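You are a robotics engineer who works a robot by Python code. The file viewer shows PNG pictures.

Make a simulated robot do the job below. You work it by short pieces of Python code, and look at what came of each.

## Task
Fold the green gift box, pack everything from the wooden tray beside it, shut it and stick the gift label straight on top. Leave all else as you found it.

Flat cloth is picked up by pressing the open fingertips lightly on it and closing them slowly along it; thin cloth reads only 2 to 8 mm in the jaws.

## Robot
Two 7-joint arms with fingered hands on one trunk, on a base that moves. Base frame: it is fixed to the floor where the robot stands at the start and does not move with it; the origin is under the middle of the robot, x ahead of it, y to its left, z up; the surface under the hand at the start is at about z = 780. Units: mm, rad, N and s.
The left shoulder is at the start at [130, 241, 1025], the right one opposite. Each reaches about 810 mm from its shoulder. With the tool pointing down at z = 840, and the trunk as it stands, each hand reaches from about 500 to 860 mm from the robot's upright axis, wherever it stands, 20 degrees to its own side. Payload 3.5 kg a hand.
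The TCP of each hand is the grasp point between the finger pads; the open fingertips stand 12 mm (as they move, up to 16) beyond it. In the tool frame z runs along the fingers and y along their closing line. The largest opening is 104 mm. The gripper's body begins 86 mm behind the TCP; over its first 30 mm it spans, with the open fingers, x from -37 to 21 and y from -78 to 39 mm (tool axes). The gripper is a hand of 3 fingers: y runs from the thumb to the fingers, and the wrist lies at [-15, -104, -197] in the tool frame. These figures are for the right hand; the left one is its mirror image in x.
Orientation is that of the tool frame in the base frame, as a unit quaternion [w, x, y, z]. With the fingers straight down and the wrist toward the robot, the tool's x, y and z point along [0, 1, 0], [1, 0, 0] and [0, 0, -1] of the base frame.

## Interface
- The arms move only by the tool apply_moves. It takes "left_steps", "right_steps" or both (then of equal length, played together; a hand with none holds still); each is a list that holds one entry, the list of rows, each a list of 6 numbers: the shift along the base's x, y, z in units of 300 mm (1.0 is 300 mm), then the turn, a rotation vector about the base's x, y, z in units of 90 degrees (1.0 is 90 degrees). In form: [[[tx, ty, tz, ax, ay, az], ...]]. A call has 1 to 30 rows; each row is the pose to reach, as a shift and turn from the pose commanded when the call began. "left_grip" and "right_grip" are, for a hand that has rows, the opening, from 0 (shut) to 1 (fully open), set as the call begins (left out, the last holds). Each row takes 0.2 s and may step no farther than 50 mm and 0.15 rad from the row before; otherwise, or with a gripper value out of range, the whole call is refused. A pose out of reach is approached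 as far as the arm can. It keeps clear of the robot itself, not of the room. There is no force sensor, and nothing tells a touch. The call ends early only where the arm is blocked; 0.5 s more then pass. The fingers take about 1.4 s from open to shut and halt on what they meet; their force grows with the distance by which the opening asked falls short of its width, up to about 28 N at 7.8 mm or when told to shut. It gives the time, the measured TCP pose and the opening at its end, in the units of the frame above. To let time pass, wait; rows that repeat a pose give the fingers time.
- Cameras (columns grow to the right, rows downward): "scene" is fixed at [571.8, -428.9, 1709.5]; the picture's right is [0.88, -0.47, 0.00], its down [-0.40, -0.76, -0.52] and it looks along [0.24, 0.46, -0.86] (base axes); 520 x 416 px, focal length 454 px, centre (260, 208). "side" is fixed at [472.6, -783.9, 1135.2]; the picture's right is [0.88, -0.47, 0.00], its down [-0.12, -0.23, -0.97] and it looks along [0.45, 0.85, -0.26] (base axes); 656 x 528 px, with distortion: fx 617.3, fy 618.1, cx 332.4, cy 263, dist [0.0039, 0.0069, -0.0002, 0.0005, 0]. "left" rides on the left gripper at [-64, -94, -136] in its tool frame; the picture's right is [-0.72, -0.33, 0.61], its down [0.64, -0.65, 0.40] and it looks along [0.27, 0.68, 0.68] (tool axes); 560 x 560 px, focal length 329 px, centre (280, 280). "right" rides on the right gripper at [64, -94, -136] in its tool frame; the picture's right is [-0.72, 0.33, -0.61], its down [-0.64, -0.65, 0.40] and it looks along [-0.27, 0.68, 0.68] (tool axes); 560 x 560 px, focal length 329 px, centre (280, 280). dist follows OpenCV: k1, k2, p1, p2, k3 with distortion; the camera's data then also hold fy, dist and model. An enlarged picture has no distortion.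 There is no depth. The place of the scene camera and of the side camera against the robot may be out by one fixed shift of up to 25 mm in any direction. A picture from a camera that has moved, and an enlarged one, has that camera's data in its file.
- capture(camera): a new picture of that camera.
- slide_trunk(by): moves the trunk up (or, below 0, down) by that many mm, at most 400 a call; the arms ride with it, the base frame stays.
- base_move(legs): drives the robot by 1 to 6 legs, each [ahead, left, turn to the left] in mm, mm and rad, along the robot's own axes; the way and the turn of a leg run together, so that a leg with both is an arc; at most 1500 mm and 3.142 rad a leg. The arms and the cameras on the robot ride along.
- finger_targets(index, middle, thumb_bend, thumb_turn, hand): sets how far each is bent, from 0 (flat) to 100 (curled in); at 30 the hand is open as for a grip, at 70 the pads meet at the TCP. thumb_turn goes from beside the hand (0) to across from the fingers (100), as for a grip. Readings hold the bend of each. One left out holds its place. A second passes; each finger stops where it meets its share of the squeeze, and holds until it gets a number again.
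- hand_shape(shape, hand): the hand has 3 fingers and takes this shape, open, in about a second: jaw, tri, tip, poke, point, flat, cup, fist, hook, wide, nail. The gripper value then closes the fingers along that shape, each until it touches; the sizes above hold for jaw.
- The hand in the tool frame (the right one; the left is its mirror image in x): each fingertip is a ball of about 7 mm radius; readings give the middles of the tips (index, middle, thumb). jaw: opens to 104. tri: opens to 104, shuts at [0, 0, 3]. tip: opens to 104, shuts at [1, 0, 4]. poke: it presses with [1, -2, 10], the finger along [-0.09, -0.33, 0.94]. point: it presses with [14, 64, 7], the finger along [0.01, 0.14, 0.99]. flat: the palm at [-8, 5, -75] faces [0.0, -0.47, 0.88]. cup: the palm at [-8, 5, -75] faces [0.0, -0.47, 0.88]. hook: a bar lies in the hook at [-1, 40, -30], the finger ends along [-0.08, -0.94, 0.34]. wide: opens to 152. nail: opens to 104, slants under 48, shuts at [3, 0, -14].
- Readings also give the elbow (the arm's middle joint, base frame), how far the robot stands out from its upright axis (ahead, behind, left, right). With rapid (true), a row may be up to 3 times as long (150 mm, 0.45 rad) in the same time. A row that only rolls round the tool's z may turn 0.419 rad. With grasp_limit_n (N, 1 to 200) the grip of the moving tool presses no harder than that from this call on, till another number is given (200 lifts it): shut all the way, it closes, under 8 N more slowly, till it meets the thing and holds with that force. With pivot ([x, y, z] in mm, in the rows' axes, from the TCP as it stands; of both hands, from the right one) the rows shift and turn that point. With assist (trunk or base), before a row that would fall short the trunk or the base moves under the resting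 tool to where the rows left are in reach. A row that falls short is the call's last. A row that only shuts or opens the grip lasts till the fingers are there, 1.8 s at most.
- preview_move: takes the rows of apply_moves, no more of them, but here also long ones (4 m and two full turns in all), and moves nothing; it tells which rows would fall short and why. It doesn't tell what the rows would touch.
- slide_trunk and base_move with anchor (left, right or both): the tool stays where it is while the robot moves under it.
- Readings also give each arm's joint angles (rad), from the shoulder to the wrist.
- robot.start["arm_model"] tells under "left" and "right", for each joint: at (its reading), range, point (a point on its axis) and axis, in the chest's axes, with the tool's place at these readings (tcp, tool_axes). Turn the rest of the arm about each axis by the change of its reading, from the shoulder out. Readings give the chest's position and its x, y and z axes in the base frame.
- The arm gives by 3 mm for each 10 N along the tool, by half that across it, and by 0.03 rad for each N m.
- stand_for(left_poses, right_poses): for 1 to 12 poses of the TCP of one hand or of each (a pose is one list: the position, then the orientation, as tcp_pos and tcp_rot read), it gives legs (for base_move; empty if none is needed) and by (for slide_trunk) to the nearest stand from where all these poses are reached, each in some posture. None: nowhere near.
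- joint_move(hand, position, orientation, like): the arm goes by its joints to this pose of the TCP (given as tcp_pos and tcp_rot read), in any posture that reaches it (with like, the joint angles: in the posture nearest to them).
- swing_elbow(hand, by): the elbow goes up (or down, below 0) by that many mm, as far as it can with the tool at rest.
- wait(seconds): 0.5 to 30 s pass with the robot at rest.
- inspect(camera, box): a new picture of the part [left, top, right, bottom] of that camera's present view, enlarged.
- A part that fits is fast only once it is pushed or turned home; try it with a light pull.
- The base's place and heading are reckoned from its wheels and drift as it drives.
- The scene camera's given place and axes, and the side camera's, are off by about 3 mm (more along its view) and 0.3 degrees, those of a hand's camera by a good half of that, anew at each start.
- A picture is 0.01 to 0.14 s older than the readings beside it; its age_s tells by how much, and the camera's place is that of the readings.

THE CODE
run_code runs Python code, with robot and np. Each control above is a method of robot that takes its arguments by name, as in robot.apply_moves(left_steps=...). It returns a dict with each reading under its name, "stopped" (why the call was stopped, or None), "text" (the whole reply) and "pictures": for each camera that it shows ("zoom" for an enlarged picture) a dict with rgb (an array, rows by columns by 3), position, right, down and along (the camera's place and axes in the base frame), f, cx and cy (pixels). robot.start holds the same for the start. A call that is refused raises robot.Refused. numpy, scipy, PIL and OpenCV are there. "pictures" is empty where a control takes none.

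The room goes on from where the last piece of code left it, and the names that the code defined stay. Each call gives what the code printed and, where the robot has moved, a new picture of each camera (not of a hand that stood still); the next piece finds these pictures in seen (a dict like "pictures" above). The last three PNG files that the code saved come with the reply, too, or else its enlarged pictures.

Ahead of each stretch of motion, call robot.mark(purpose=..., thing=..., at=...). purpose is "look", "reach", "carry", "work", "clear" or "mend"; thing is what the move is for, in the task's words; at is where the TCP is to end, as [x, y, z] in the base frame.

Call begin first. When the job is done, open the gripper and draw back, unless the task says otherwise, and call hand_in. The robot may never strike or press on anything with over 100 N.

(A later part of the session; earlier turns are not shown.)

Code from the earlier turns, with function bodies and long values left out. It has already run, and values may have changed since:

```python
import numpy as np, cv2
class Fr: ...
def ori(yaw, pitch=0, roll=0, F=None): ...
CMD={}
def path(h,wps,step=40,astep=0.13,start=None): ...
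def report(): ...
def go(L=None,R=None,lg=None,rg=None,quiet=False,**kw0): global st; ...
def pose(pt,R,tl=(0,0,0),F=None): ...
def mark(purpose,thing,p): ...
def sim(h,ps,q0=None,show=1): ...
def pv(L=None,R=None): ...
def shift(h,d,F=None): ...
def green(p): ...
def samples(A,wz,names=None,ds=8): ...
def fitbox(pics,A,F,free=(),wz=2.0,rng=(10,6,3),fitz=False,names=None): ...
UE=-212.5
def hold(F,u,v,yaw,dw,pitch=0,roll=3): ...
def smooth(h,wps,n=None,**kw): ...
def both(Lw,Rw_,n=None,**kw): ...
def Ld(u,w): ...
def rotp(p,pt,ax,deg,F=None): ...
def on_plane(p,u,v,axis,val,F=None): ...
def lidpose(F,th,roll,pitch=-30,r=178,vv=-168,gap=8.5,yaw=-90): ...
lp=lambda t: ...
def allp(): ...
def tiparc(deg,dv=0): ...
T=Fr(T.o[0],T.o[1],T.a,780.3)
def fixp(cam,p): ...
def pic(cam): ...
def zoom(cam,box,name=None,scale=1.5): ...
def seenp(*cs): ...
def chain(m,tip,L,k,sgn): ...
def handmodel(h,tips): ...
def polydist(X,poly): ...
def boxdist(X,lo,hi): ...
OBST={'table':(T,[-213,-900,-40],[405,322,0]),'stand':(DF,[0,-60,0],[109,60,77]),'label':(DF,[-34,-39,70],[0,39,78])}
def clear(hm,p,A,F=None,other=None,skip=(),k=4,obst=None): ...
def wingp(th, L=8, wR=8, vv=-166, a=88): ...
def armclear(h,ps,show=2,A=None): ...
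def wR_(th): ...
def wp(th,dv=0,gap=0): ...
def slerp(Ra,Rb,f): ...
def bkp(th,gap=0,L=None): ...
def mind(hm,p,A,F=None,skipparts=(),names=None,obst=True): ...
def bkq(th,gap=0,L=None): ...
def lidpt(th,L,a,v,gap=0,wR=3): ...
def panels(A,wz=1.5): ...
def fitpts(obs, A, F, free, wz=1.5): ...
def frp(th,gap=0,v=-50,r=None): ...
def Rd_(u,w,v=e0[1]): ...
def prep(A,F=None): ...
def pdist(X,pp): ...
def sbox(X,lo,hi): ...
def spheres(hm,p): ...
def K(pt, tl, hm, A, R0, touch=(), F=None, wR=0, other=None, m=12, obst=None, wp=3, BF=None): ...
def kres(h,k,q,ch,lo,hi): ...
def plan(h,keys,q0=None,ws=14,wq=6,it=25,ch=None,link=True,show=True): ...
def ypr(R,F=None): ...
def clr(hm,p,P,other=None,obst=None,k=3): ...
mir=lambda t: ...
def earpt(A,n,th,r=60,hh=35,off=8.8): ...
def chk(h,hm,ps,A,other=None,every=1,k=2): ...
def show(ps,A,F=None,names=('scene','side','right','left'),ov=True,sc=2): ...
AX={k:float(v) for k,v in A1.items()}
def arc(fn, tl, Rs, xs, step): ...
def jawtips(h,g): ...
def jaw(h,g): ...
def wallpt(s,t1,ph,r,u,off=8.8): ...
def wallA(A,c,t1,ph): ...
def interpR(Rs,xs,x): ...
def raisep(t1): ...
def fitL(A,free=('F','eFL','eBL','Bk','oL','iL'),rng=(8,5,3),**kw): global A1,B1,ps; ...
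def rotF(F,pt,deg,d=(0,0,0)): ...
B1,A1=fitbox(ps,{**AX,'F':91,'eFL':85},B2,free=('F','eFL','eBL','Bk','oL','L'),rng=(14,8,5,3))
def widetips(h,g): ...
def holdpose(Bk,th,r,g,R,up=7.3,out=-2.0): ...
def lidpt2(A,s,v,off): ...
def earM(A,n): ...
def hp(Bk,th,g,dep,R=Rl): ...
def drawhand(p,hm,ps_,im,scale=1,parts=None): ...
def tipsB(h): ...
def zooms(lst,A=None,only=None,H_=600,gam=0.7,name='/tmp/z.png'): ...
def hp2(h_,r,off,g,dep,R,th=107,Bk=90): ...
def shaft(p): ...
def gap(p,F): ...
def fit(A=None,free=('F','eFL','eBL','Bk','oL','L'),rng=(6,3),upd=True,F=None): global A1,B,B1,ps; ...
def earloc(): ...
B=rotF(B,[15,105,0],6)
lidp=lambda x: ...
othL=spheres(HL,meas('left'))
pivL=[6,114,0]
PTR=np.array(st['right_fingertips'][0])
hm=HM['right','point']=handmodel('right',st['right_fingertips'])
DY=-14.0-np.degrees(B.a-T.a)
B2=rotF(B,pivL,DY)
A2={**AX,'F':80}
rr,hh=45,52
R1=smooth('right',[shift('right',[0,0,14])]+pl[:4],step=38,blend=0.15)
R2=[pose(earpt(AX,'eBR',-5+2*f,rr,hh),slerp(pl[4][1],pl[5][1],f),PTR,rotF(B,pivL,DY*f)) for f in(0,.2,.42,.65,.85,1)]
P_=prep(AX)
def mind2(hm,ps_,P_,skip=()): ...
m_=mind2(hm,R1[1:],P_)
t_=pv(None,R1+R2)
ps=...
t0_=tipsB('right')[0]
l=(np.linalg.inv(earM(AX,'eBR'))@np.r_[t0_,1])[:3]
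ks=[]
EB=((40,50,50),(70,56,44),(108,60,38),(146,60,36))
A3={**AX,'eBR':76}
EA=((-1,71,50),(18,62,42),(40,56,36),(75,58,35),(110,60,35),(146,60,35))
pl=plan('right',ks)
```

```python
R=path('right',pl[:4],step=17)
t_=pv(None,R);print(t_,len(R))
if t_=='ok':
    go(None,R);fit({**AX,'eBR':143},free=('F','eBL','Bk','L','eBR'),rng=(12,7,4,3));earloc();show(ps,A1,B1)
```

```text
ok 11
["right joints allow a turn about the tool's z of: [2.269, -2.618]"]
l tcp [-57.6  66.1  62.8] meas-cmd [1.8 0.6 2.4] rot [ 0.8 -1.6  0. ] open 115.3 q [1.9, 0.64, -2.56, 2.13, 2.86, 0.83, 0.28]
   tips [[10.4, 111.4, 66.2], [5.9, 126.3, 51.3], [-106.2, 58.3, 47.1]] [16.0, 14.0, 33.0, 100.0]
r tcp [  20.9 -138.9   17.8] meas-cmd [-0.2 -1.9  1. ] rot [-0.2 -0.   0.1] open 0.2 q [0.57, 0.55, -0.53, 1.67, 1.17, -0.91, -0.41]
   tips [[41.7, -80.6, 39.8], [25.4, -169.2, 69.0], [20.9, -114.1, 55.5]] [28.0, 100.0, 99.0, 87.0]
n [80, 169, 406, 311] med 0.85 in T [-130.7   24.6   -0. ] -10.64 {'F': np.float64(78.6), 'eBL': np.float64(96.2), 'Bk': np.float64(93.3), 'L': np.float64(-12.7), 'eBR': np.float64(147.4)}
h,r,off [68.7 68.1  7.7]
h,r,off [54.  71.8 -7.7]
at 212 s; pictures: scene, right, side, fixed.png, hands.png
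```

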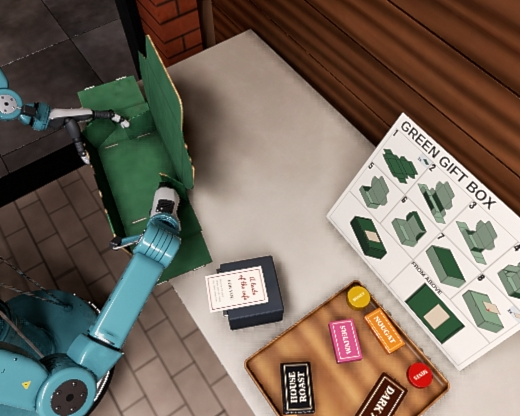

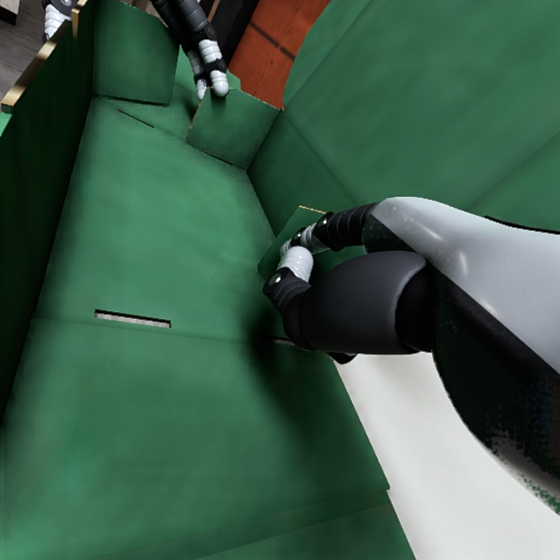

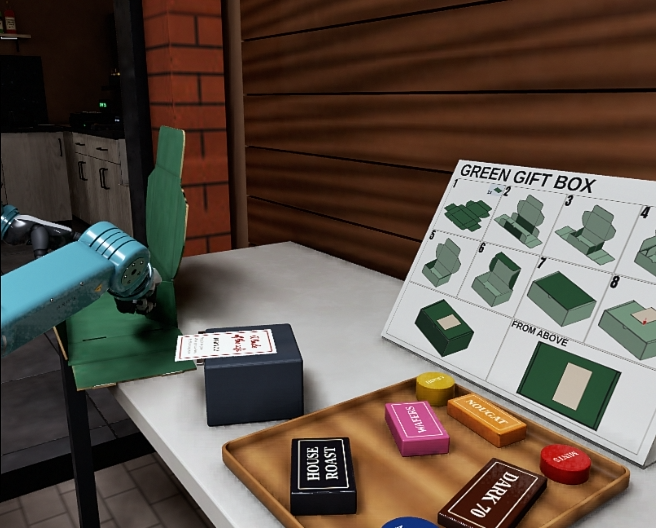

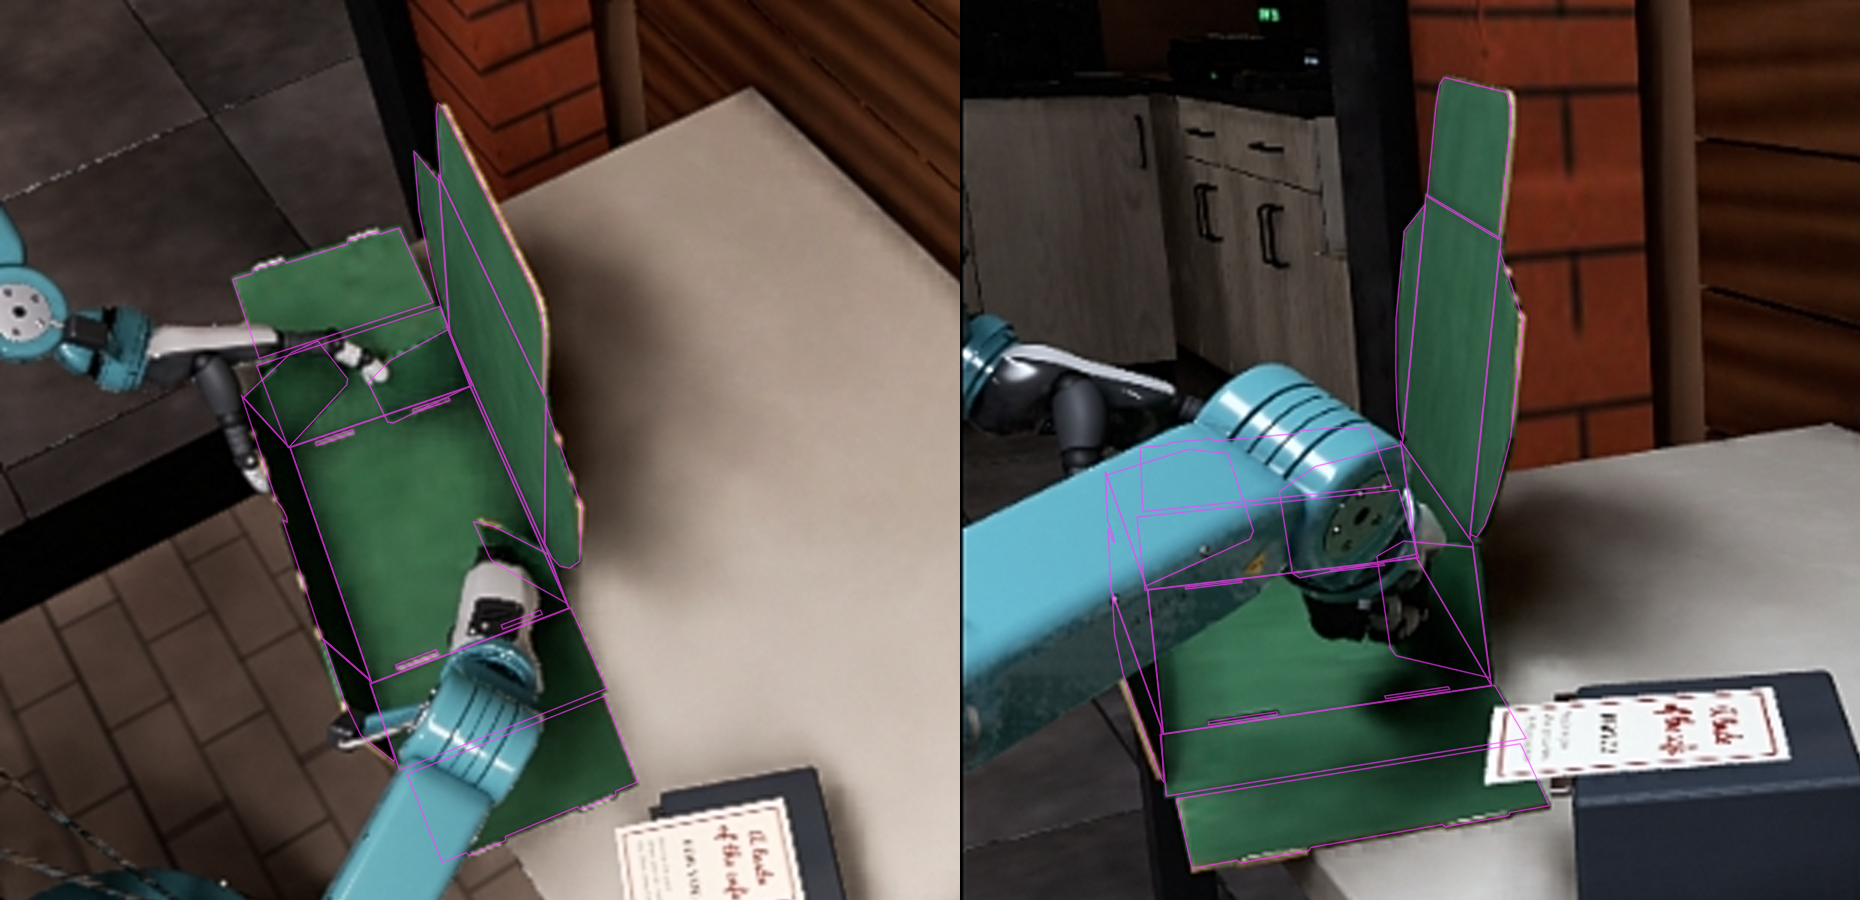

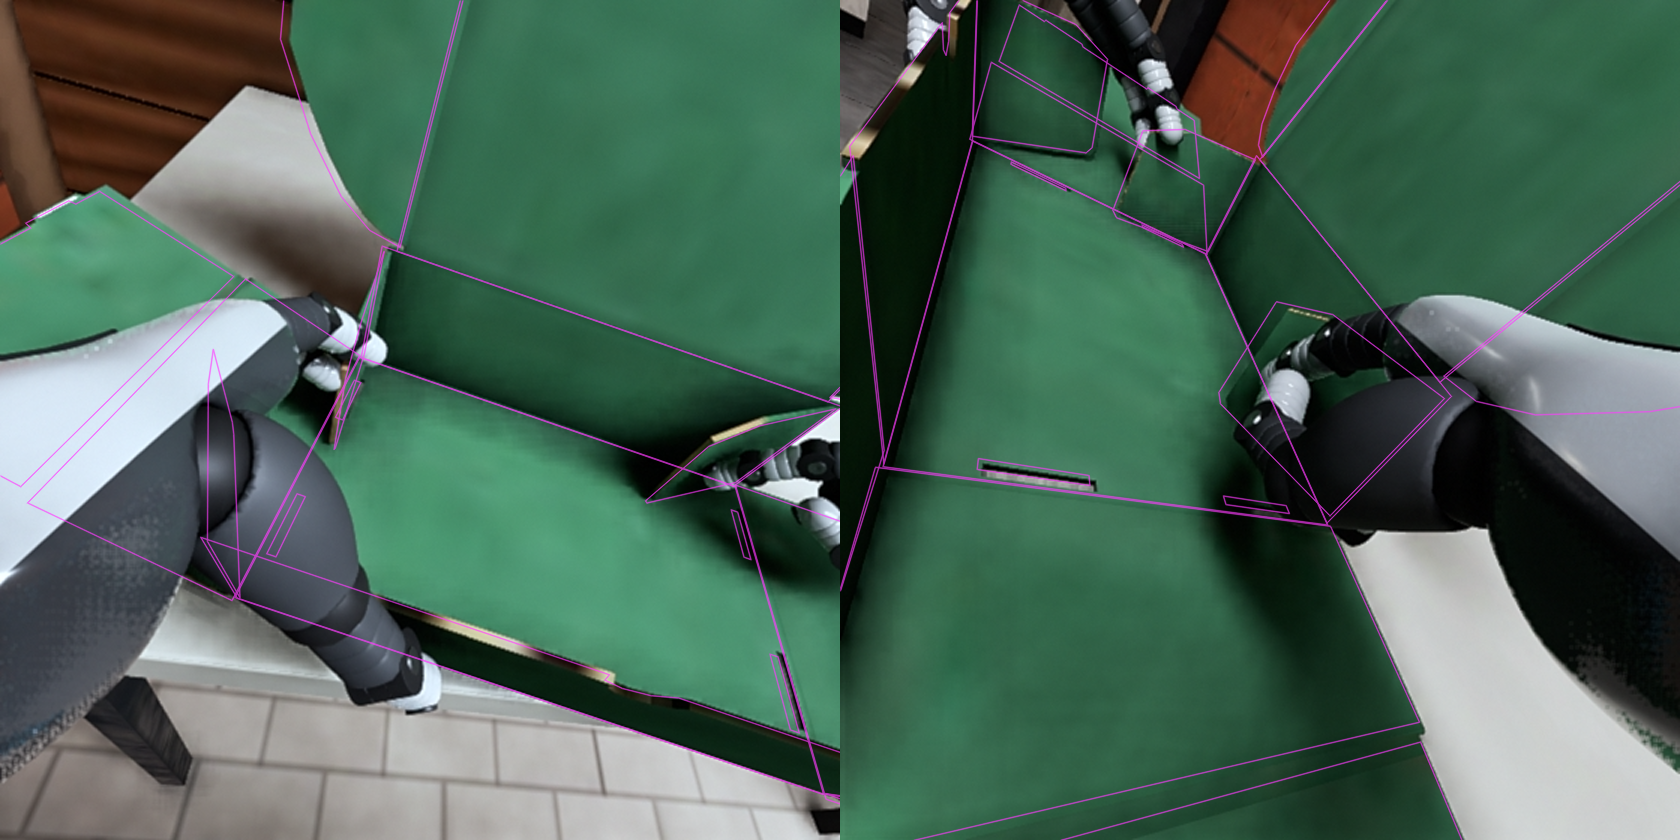

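```python
AX.update(F=78.5,eBL=96,Bk=92,L=-11,eBR=77);ks=[]
ks.append(K([12,-150,52],PTR,hm,{**AX,'eBR':80},ori(55,20,15),('eBR',),other=othL))
ks.append(K([-70,-228,52],PTR,hm,AX,ori(55,25,10),other=othL))
ks.append(K([-119,-214,50],PTR,hm,AX,ori(60,25,5),other=othL))
EA=((-1,70,48),(18,65,42),(40,62,36),(75,62,35),(110,62,35),(135,62,35),(157,62,35))
for th,r,h_ in EA: A_={**AX,'eFR':th,'F':AX['F']+(0<th<100)*3};ks.append(K(earpt(A_,'eFR',th,r,h_),PTR,hm,A_,ori(70,25,0),('eFR',),other=othL))
pl=plan('right',ks)
R1=smooth('right',pl[:3]+[pose(earpt(AX,'eFR',-1,70,48,17),pl[3][1],PTR)],step=38,blend=0.15);R2=path('right',pl[3:],step=18,start=R1[-1])
m_=mind2(hm,R1[2:],prep(AX));print(m_);t_=pv(None,R1+R2);print(t_,len(R1),len(R2))
if t_=='ok' and m_[0][1][0]>=2:
    mark('reach','green gift box',R1[-1]);go(None,R1,quiet=True);mark('work','green gift box',R2[-1]);go(None,R2)
    fit({**AX,'eFR':155},free=('F','eBL','Bk','L','eBR','eFR'),rng=(12,7,4,3));earloc();show(ps,A1,B1)
```

```text
0 [  12. -150.   52.] ypr [69, 20, 0] e0 [ 0.4  0.6 -0.3  1.8  1.3 -1.  -0.8] eBR/idx3:5 oR/idx3:42 label/palm:43
1 [ -70. -228.   52.] ypr [73, 18, -2] e0 [-0.   0.9 -0.   2.   1.5 -1.  -0.9] eFR/idx3:25 iR/idx3:42 oR/idx3:46
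2 [-119. -214.   50.] ypr [77, 18, -4] e0 [-0.2  0.9  0.   2.2  1.5 -0.9 -0.9] eFR/idx3:19 oR/idx3:52 iR/idx3:54
3 [-101. -194.   47.] ypr [80, 19, -8] e0 [-0.1  0.9 -0.1  2.1  1.4 -0.9 -1. ] eFR/idx2:-1 oR/idx3:40 iR/idx3:45
4 [ -76. -189.   45.] ypr [82, 19, -9] e0 [ 0.1  0.9 -0.2  2.   1.5 -0.9 -1. ] eFR/idx3:-0 oR/idx3:34 iR/idx3:41
5 [ -54. -178.   42.] ypr [84, 18, -9] e0 [ 0.2  0.8 -0.3  1.9  1.5 -0.9 -1. ] eFR/idx3:0 oR/idx3:32 table/idx3:35
6 [ -30. -149.   45.] ypr [86, 18, -10] e0 [ 0.4  0.7 -0.4  1.8  1.4 -1.  -1. ] eFR/idx3:-0 eBR/idx3:25 oR/idx3:34
7 [ -28. -112.   48.] ypr [89, 18, -10] e0 [ 0.5  0.7 -0.5  1.8  1.4 -1.  -1. ] eFR/idx3:-0 eBR/mid1:18 base/idx3:38
8 [-39. -87.  46.] ypr [92, 18, -10] e0 [ 0.5  0.6 -0.6  1.8  1.4 -1.  -1. ] eFR/idx3:0 eBR/mid1:12 F/th2:30
9 [-57. -71.  42.] ypr [96, 17, -9] e0 [ 0.6  0.6 -0.6  1.8  1.4 -1.  -1. ] eFR/idx3:0 F/th2:11 eBR/mid2:25
[('eFR', (7, 'idx2', 5)), ('eBR', (12, 'idx3', 0)), ('oR', (42, 'idx3', 5)), ('iR', (42, 'idx3', 3)), ('table', (45, 'idx3', 1))]
ok 8 15
["right joints allow a turn about the tool's z of: [1.745, -2.967]"]
l tcp [-56.2  62.9  65.2] meas-cmd [ 3.  -1.   4.8] rot [ 0.6 -1.4 -0.3] open 114.9 q [1.9, 0.64, -2.56, 2.13, 2.86, 0.82, 0.28]
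   tips [[12.2, 109.0, 68.4], [6.4, 123.4, 52.0], [-103.8, 53.6, 51.5]] [15.0, 14.0, 10.0, 100.0]
r tcp [ -36.4 -129.3   27. ] meas-cmd [0.4 0.3 1.4] rot [0.3 0.1 0.1] open 0.0 q [0.58, 0.6, -0.6, 1.78, 1.4, -1.04, -1.02]
   tips [[-55.9, -70.0, 44.6], [-33.9, -154.2, 81.2], [-61.1, -109.3, 59.0]] [28.0, 100.0, 99.0, 87.0]
n [126, 51, 157, 72] med 1.71 in T [-127.2   24.6   -0. ] -8.98 {'F': np.float64(73.4), 'eBL': np.float64(100.7), 'Bk': np.float64(99.0), 'L': np.float64(-18.0), 'eBR': np.float64(64.8), 'eFR': np.float64(158.0)}
h,r,off [76.9 60.4  5.3]
h,r,off [ 61.6  65.4 -10.4]
at 217 s; pictures: scene, right, side, fixed.png, hands.png
```

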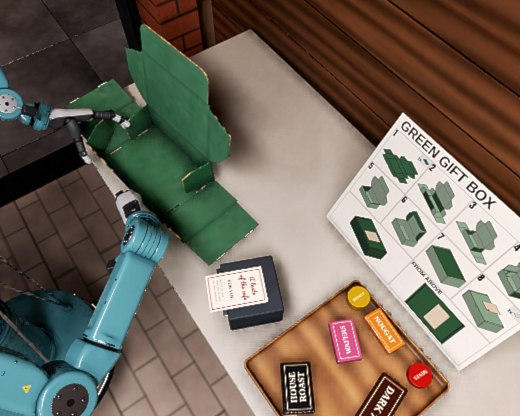

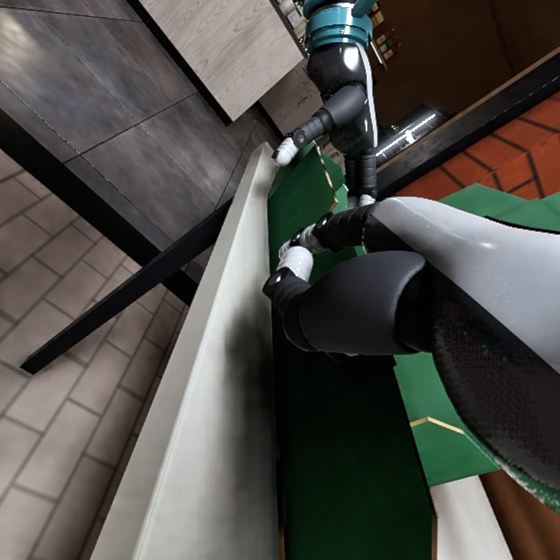

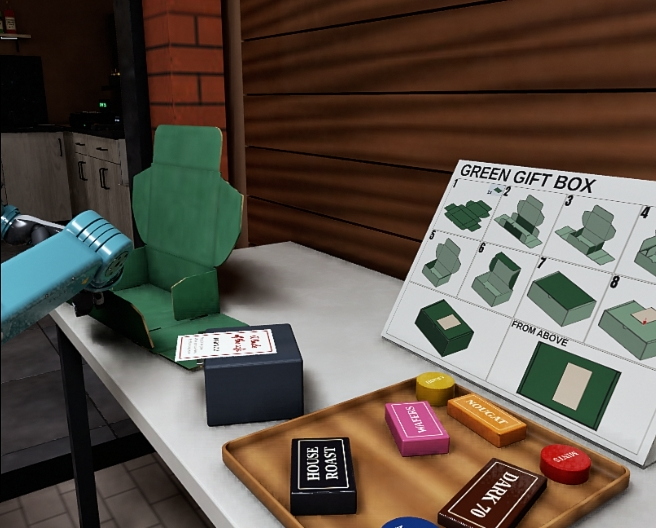

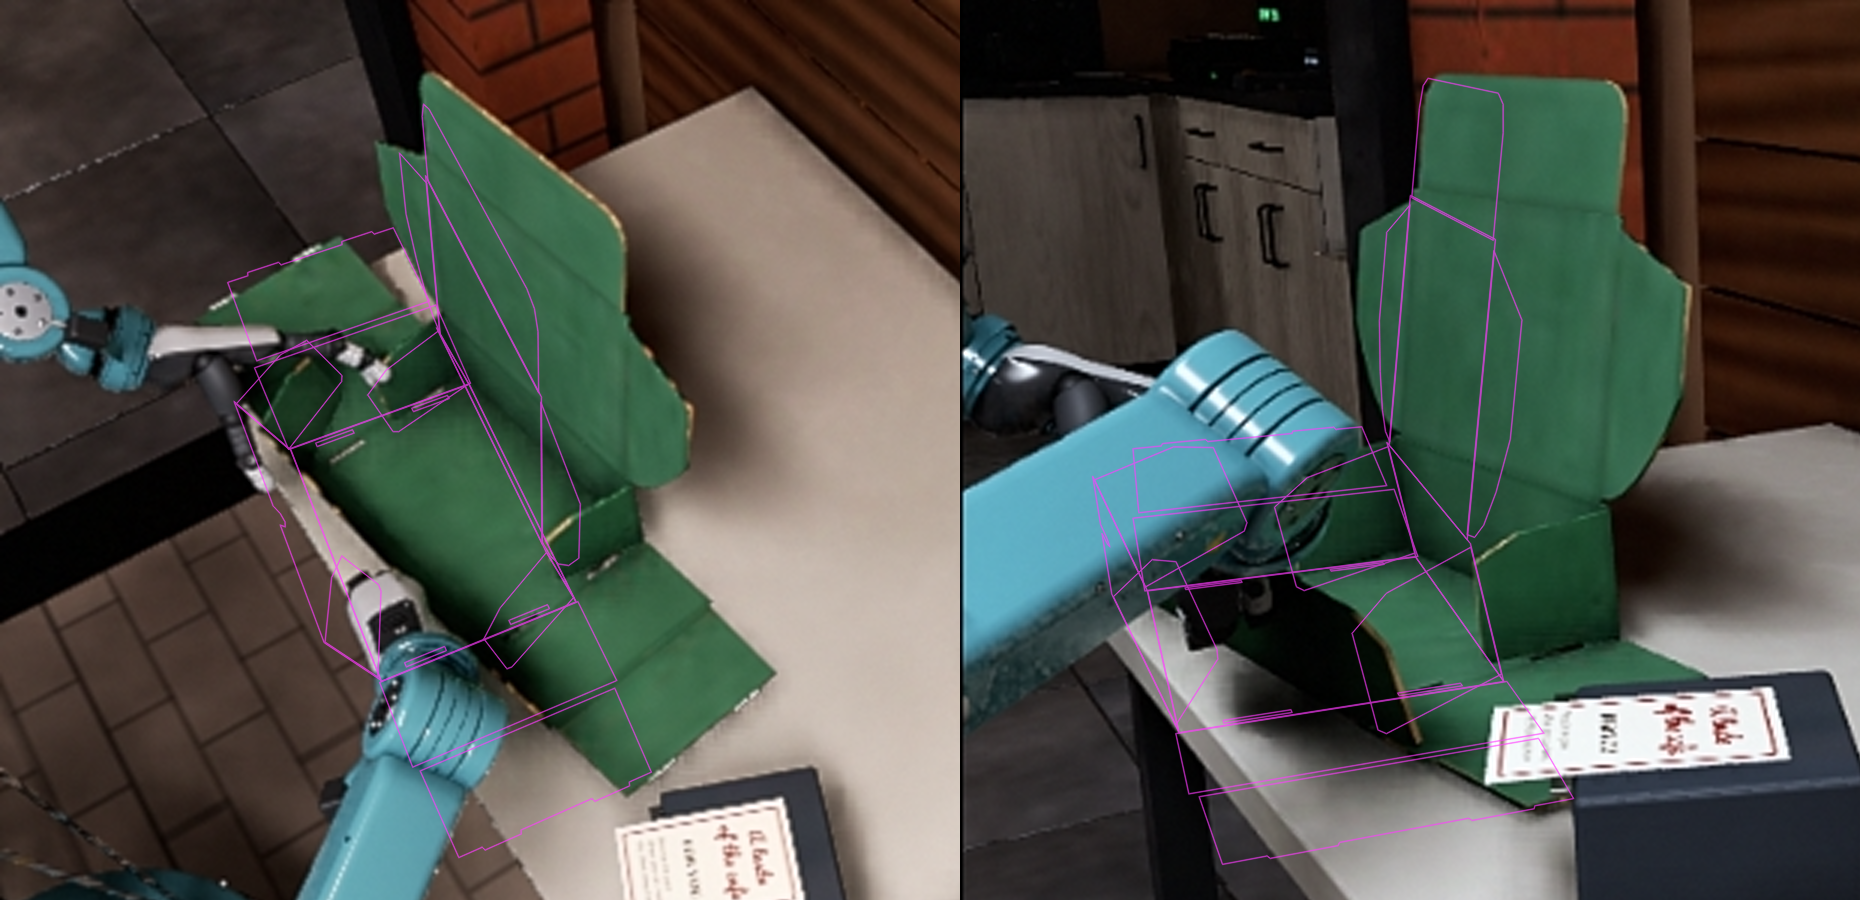

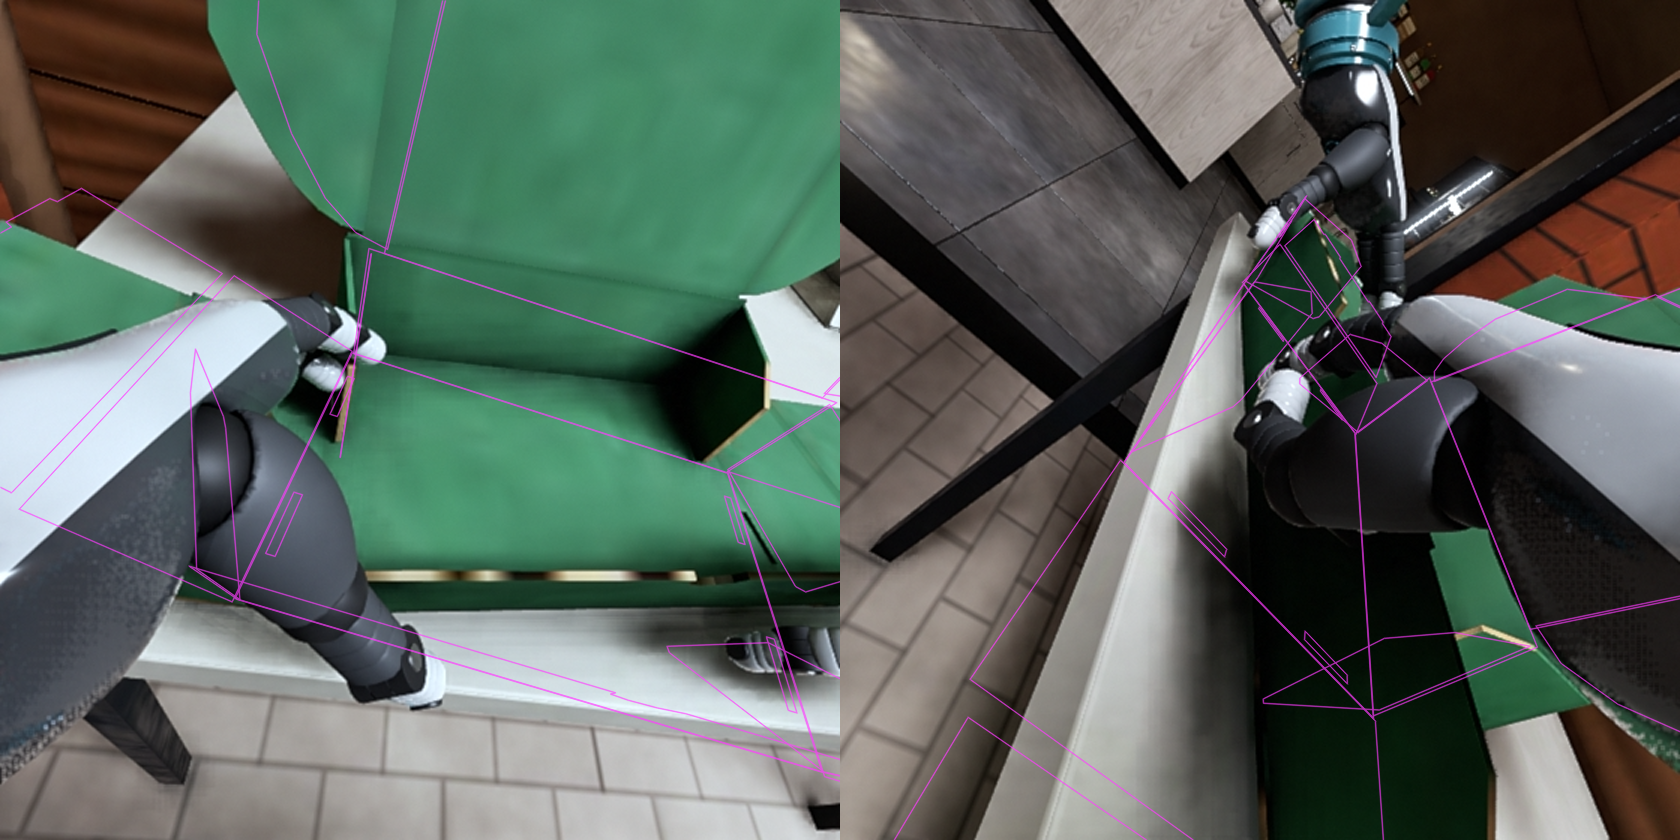

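```python
import inspect as _insp
ps=allp()
print(type(ps), list(ps.keys()) if isinstance(ps,dict) else len(ps))
A=dict(AX)
Bg=Fr(*T.w((-85,22,0))[:2], T.a+np.radians(11), T.o[2]) if False else None
print(T.a, T.o, B.a, B.o)
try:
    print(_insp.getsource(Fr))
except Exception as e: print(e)
show(ps,A,ov=False)
```

```text
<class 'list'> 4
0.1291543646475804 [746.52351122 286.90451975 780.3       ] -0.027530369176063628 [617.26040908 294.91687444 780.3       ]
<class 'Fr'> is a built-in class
at 217 s; pictures: fixed.png, hands.png
```

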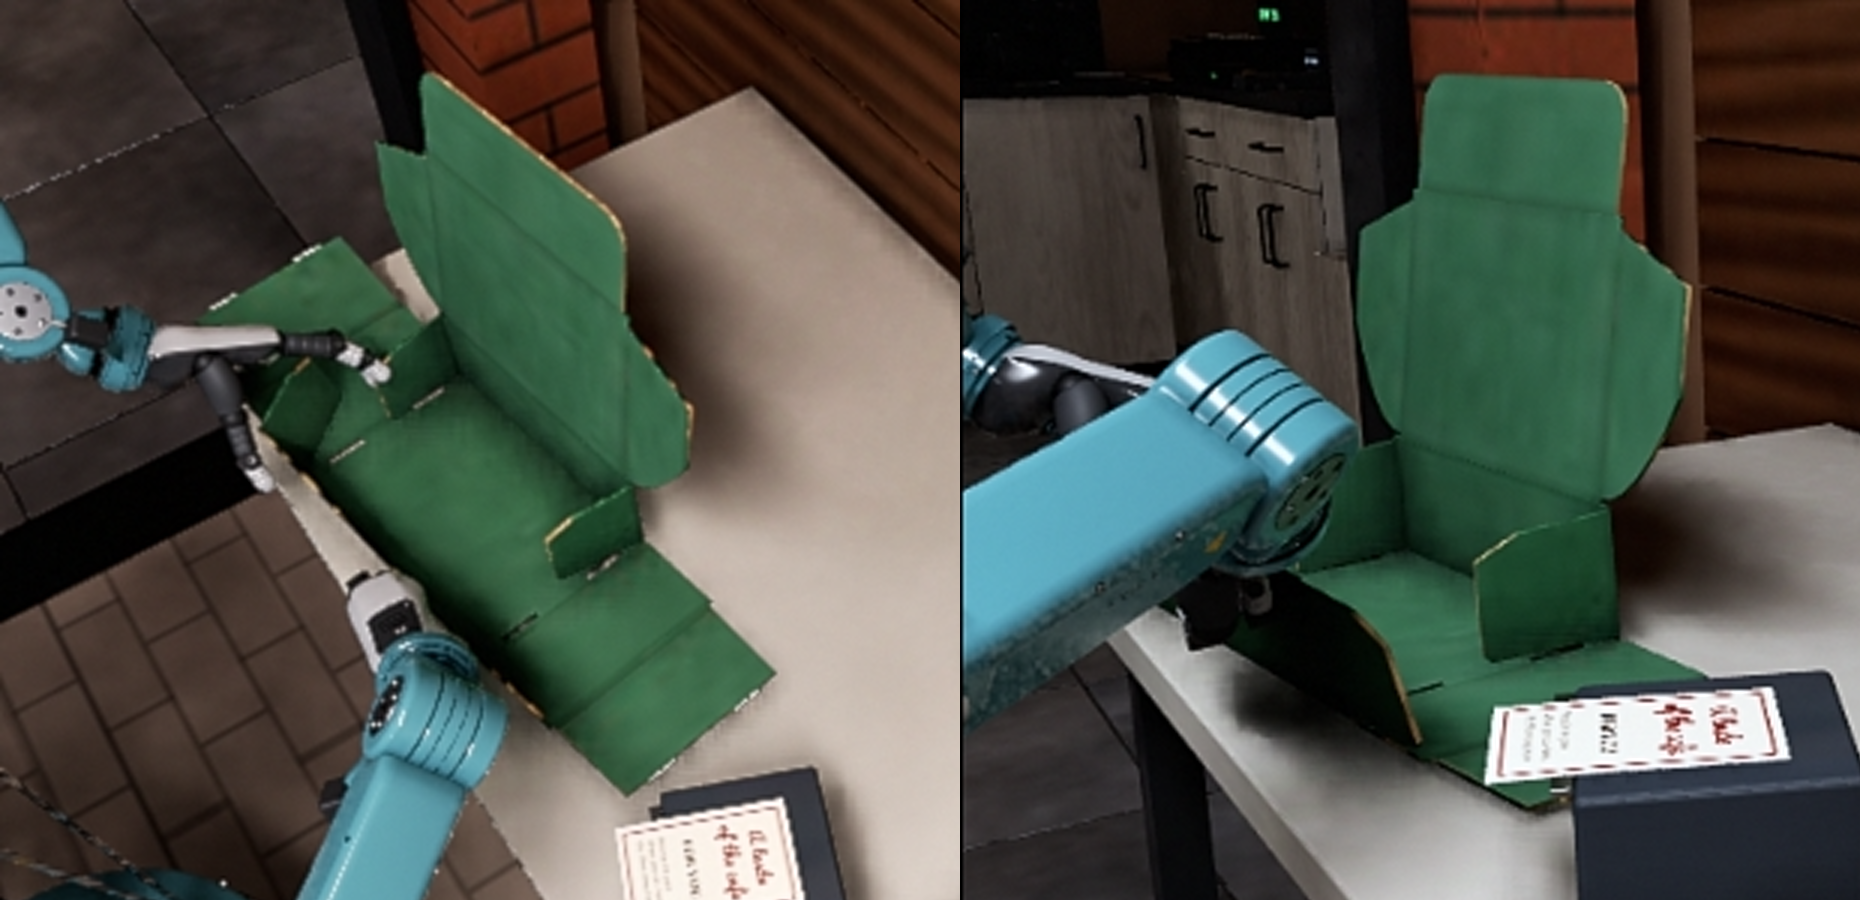

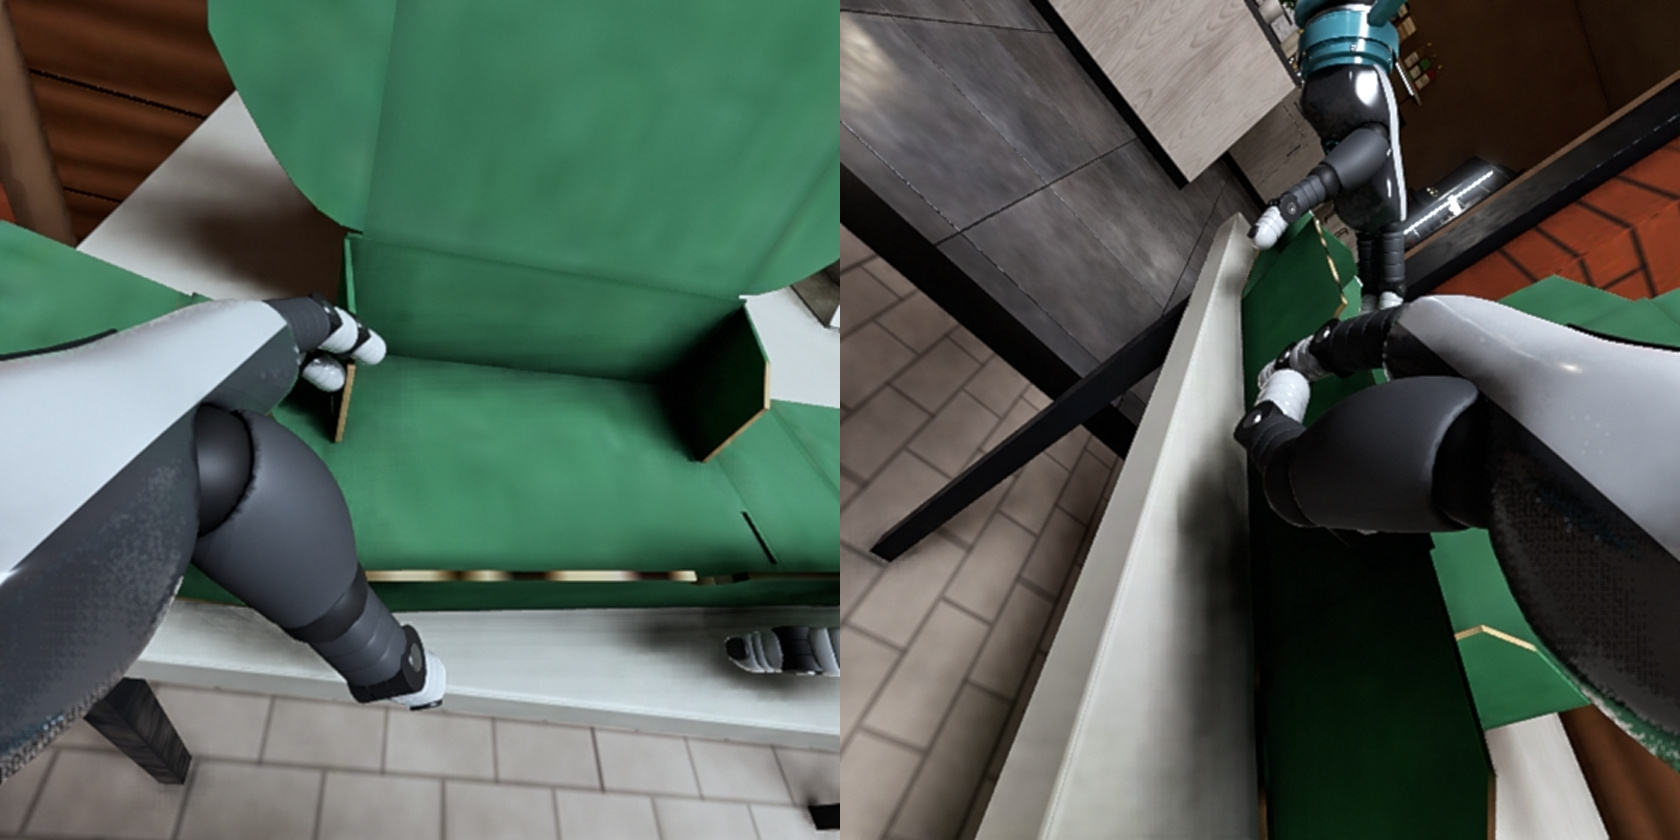

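```python
print([ (p.get('name'),p['rgb'].shape) for p in ps])
import types
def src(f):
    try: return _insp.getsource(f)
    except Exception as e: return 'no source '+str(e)
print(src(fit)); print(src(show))
o=T.w(np.array([-85,22,0.]))
best=None
for dyaw in (8,11,14):
    F0=Fr(o[0],o[1],T.a+np.radians(dyaw),780.3)
    A=dict(AX); A.update(F=74,eFL=65,eBL=98,eBR=80,eFR=0,Bk=92,L=-11,oL=20)
    try:
        r=fitbox(ps,A,F0,free=('F','eFL','eBL','eBR','Bk','oL','L'),rng=(12,6,3))
        print(dyaw,type(r),[type(x) for x in r] if isinstance(r,tuple) else '')
        for x in r:
            if isinstance(x,dict): print({k:round(v,1) for k,v in x.items()})
            elif hasattr(x,'o'): print(T.l(x.o), np.degrees(x.a-T.a))
            else: print(x)
    except Exception as e: print('err',e)
```

```text
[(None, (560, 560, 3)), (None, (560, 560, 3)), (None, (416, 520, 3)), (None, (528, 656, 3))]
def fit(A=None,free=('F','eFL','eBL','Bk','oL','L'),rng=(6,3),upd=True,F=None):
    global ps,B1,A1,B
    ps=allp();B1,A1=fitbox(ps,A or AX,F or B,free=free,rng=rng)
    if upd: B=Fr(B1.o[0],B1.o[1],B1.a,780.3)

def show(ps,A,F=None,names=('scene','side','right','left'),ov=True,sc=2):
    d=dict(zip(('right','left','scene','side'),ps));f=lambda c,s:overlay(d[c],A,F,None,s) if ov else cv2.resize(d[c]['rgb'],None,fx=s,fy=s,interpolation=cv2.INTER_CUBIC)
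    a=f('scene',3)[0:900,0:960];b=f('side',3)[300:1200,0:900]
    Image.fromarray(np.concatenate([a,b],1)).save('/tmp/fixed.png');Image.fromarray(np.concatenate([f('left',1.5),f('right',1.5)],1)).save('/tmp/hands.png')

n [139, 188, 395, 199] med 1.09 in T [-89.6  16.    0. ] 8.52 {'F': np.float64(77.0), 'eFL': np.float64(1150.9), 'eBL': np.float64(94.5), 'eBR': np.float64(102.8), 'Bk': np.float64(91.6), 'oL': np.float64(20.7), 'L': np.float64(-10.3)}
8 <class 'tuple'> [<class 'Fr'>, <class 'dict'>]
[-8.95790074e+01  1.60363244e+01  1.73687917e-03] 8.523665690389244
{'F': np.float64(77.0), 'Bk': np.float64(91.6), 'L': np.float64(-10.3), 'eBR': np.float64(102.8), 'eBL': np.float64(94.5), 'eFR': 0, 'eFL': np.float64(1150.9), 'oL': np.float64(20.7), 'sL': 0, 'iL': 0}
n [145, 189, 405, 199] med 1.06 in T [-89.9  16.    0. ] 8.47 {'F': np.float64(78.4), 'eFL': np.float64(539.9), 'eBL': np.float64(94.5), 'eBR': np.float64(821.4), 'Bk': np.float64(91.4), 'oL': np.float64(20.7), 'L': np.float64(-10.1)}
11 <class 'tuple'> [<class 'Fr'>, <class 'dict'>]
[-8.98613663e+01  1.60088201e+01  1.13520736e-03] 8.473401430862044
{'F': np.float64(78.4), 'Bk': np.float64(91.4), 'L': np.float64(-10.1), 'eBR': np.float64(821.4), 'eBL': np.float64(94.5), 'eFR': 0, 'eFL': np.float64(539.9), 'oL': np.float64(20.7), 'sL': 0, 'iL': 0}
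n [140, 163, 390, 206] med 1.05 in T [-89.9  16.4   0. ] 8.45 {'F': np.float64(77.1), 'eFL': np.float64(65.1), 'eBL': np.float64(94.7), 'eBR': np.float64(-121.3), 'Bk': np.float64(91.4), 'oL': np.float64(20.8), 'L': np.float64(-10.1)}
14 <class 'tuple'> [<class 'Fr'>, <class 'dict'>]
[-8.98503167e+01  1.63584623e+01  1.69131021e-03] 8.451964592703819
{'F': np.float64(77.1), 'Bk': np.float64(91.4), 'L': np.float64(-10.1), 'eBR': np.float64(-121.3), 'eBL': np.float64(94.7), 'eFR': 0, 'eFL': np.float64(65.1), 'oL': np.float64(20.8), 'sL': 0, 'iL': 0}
at 217 s; pictures: none, as the robot has not moved
```

```python
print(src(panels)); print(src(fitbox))
o=T.w(np.array([-89.8,16.2,0.]))
F0=Fr(o[0],o[1],T.a+np.radians(8.5),780.3)
A=dict(AX); A.update(F=76,eFL=65,eBL=94.5,eBR=80,eFR=0,Bk=91.5,L=-10,oL=20.7)
B1,A1=fitbox(ps,A,F0,free=('F','eBL','Bk','oL','L'),rng=(5,3))
B=Fr(B1.o[0],B1.o[1],B1.a,780.3)
show(ps,A1,B)
```

```text
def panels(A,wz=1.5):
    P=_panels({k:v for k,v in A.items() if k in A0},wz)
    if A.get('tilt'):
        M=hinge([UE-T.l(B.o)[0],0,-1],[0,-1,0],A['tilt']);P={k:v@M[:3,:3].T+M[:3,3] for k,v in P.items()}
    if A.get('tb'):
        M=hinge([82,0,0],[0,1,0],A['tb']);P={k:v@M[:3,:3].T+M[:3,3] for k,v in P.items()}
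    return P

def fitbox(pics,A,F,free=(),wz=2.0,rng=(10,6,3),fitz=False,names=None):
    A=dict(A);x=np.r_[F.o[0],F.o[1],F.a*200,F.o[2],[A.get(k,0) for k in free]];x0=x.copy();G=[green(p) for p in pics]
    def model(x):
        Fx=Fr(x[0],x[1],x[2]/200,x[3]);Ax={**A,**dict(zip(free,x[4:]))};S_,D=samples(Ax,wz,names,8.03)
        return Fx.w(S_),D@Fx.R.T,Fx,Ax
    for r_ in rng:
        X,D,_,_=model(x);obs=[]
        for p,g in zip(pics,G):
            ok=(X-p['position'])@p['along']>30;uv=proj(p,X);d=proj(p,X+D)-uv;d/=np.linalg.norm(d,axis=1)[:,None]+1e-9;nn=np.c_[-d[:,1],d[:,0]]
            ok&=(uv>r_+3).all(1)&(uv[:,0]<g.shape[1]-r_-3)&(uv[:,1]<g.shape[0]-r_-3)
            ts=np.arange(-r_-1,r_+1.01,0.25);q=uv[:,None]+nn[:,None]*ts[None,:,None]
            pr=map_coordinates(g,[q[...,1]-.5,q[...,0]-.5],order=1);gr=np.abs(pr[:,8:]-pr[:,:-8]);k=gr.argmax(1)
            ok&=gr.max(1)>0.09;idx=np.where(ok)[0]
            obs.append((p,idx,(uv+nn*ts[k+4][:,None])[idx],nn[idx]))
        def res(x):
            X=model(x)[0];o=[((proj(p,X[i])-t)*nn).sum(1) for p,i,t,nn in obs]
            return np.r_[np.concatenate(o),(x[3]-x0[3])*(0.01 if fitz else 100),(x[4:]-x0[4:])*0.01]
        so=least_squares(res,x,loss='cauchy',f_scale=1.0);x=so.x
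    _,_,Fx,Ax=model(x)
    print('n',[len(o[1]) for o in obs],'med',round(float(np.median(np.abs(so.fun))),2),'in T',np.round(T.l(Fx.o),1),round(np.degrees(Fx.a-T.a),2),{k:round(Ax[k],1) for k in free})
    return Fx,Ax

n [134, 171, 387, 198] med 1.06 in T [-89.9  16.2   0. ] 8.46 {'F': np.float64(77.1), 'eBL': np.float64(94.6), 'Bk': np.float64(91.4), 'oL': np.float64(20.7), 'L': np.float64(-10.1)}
at 217 s; pictures: fixed.png, hands.png
```

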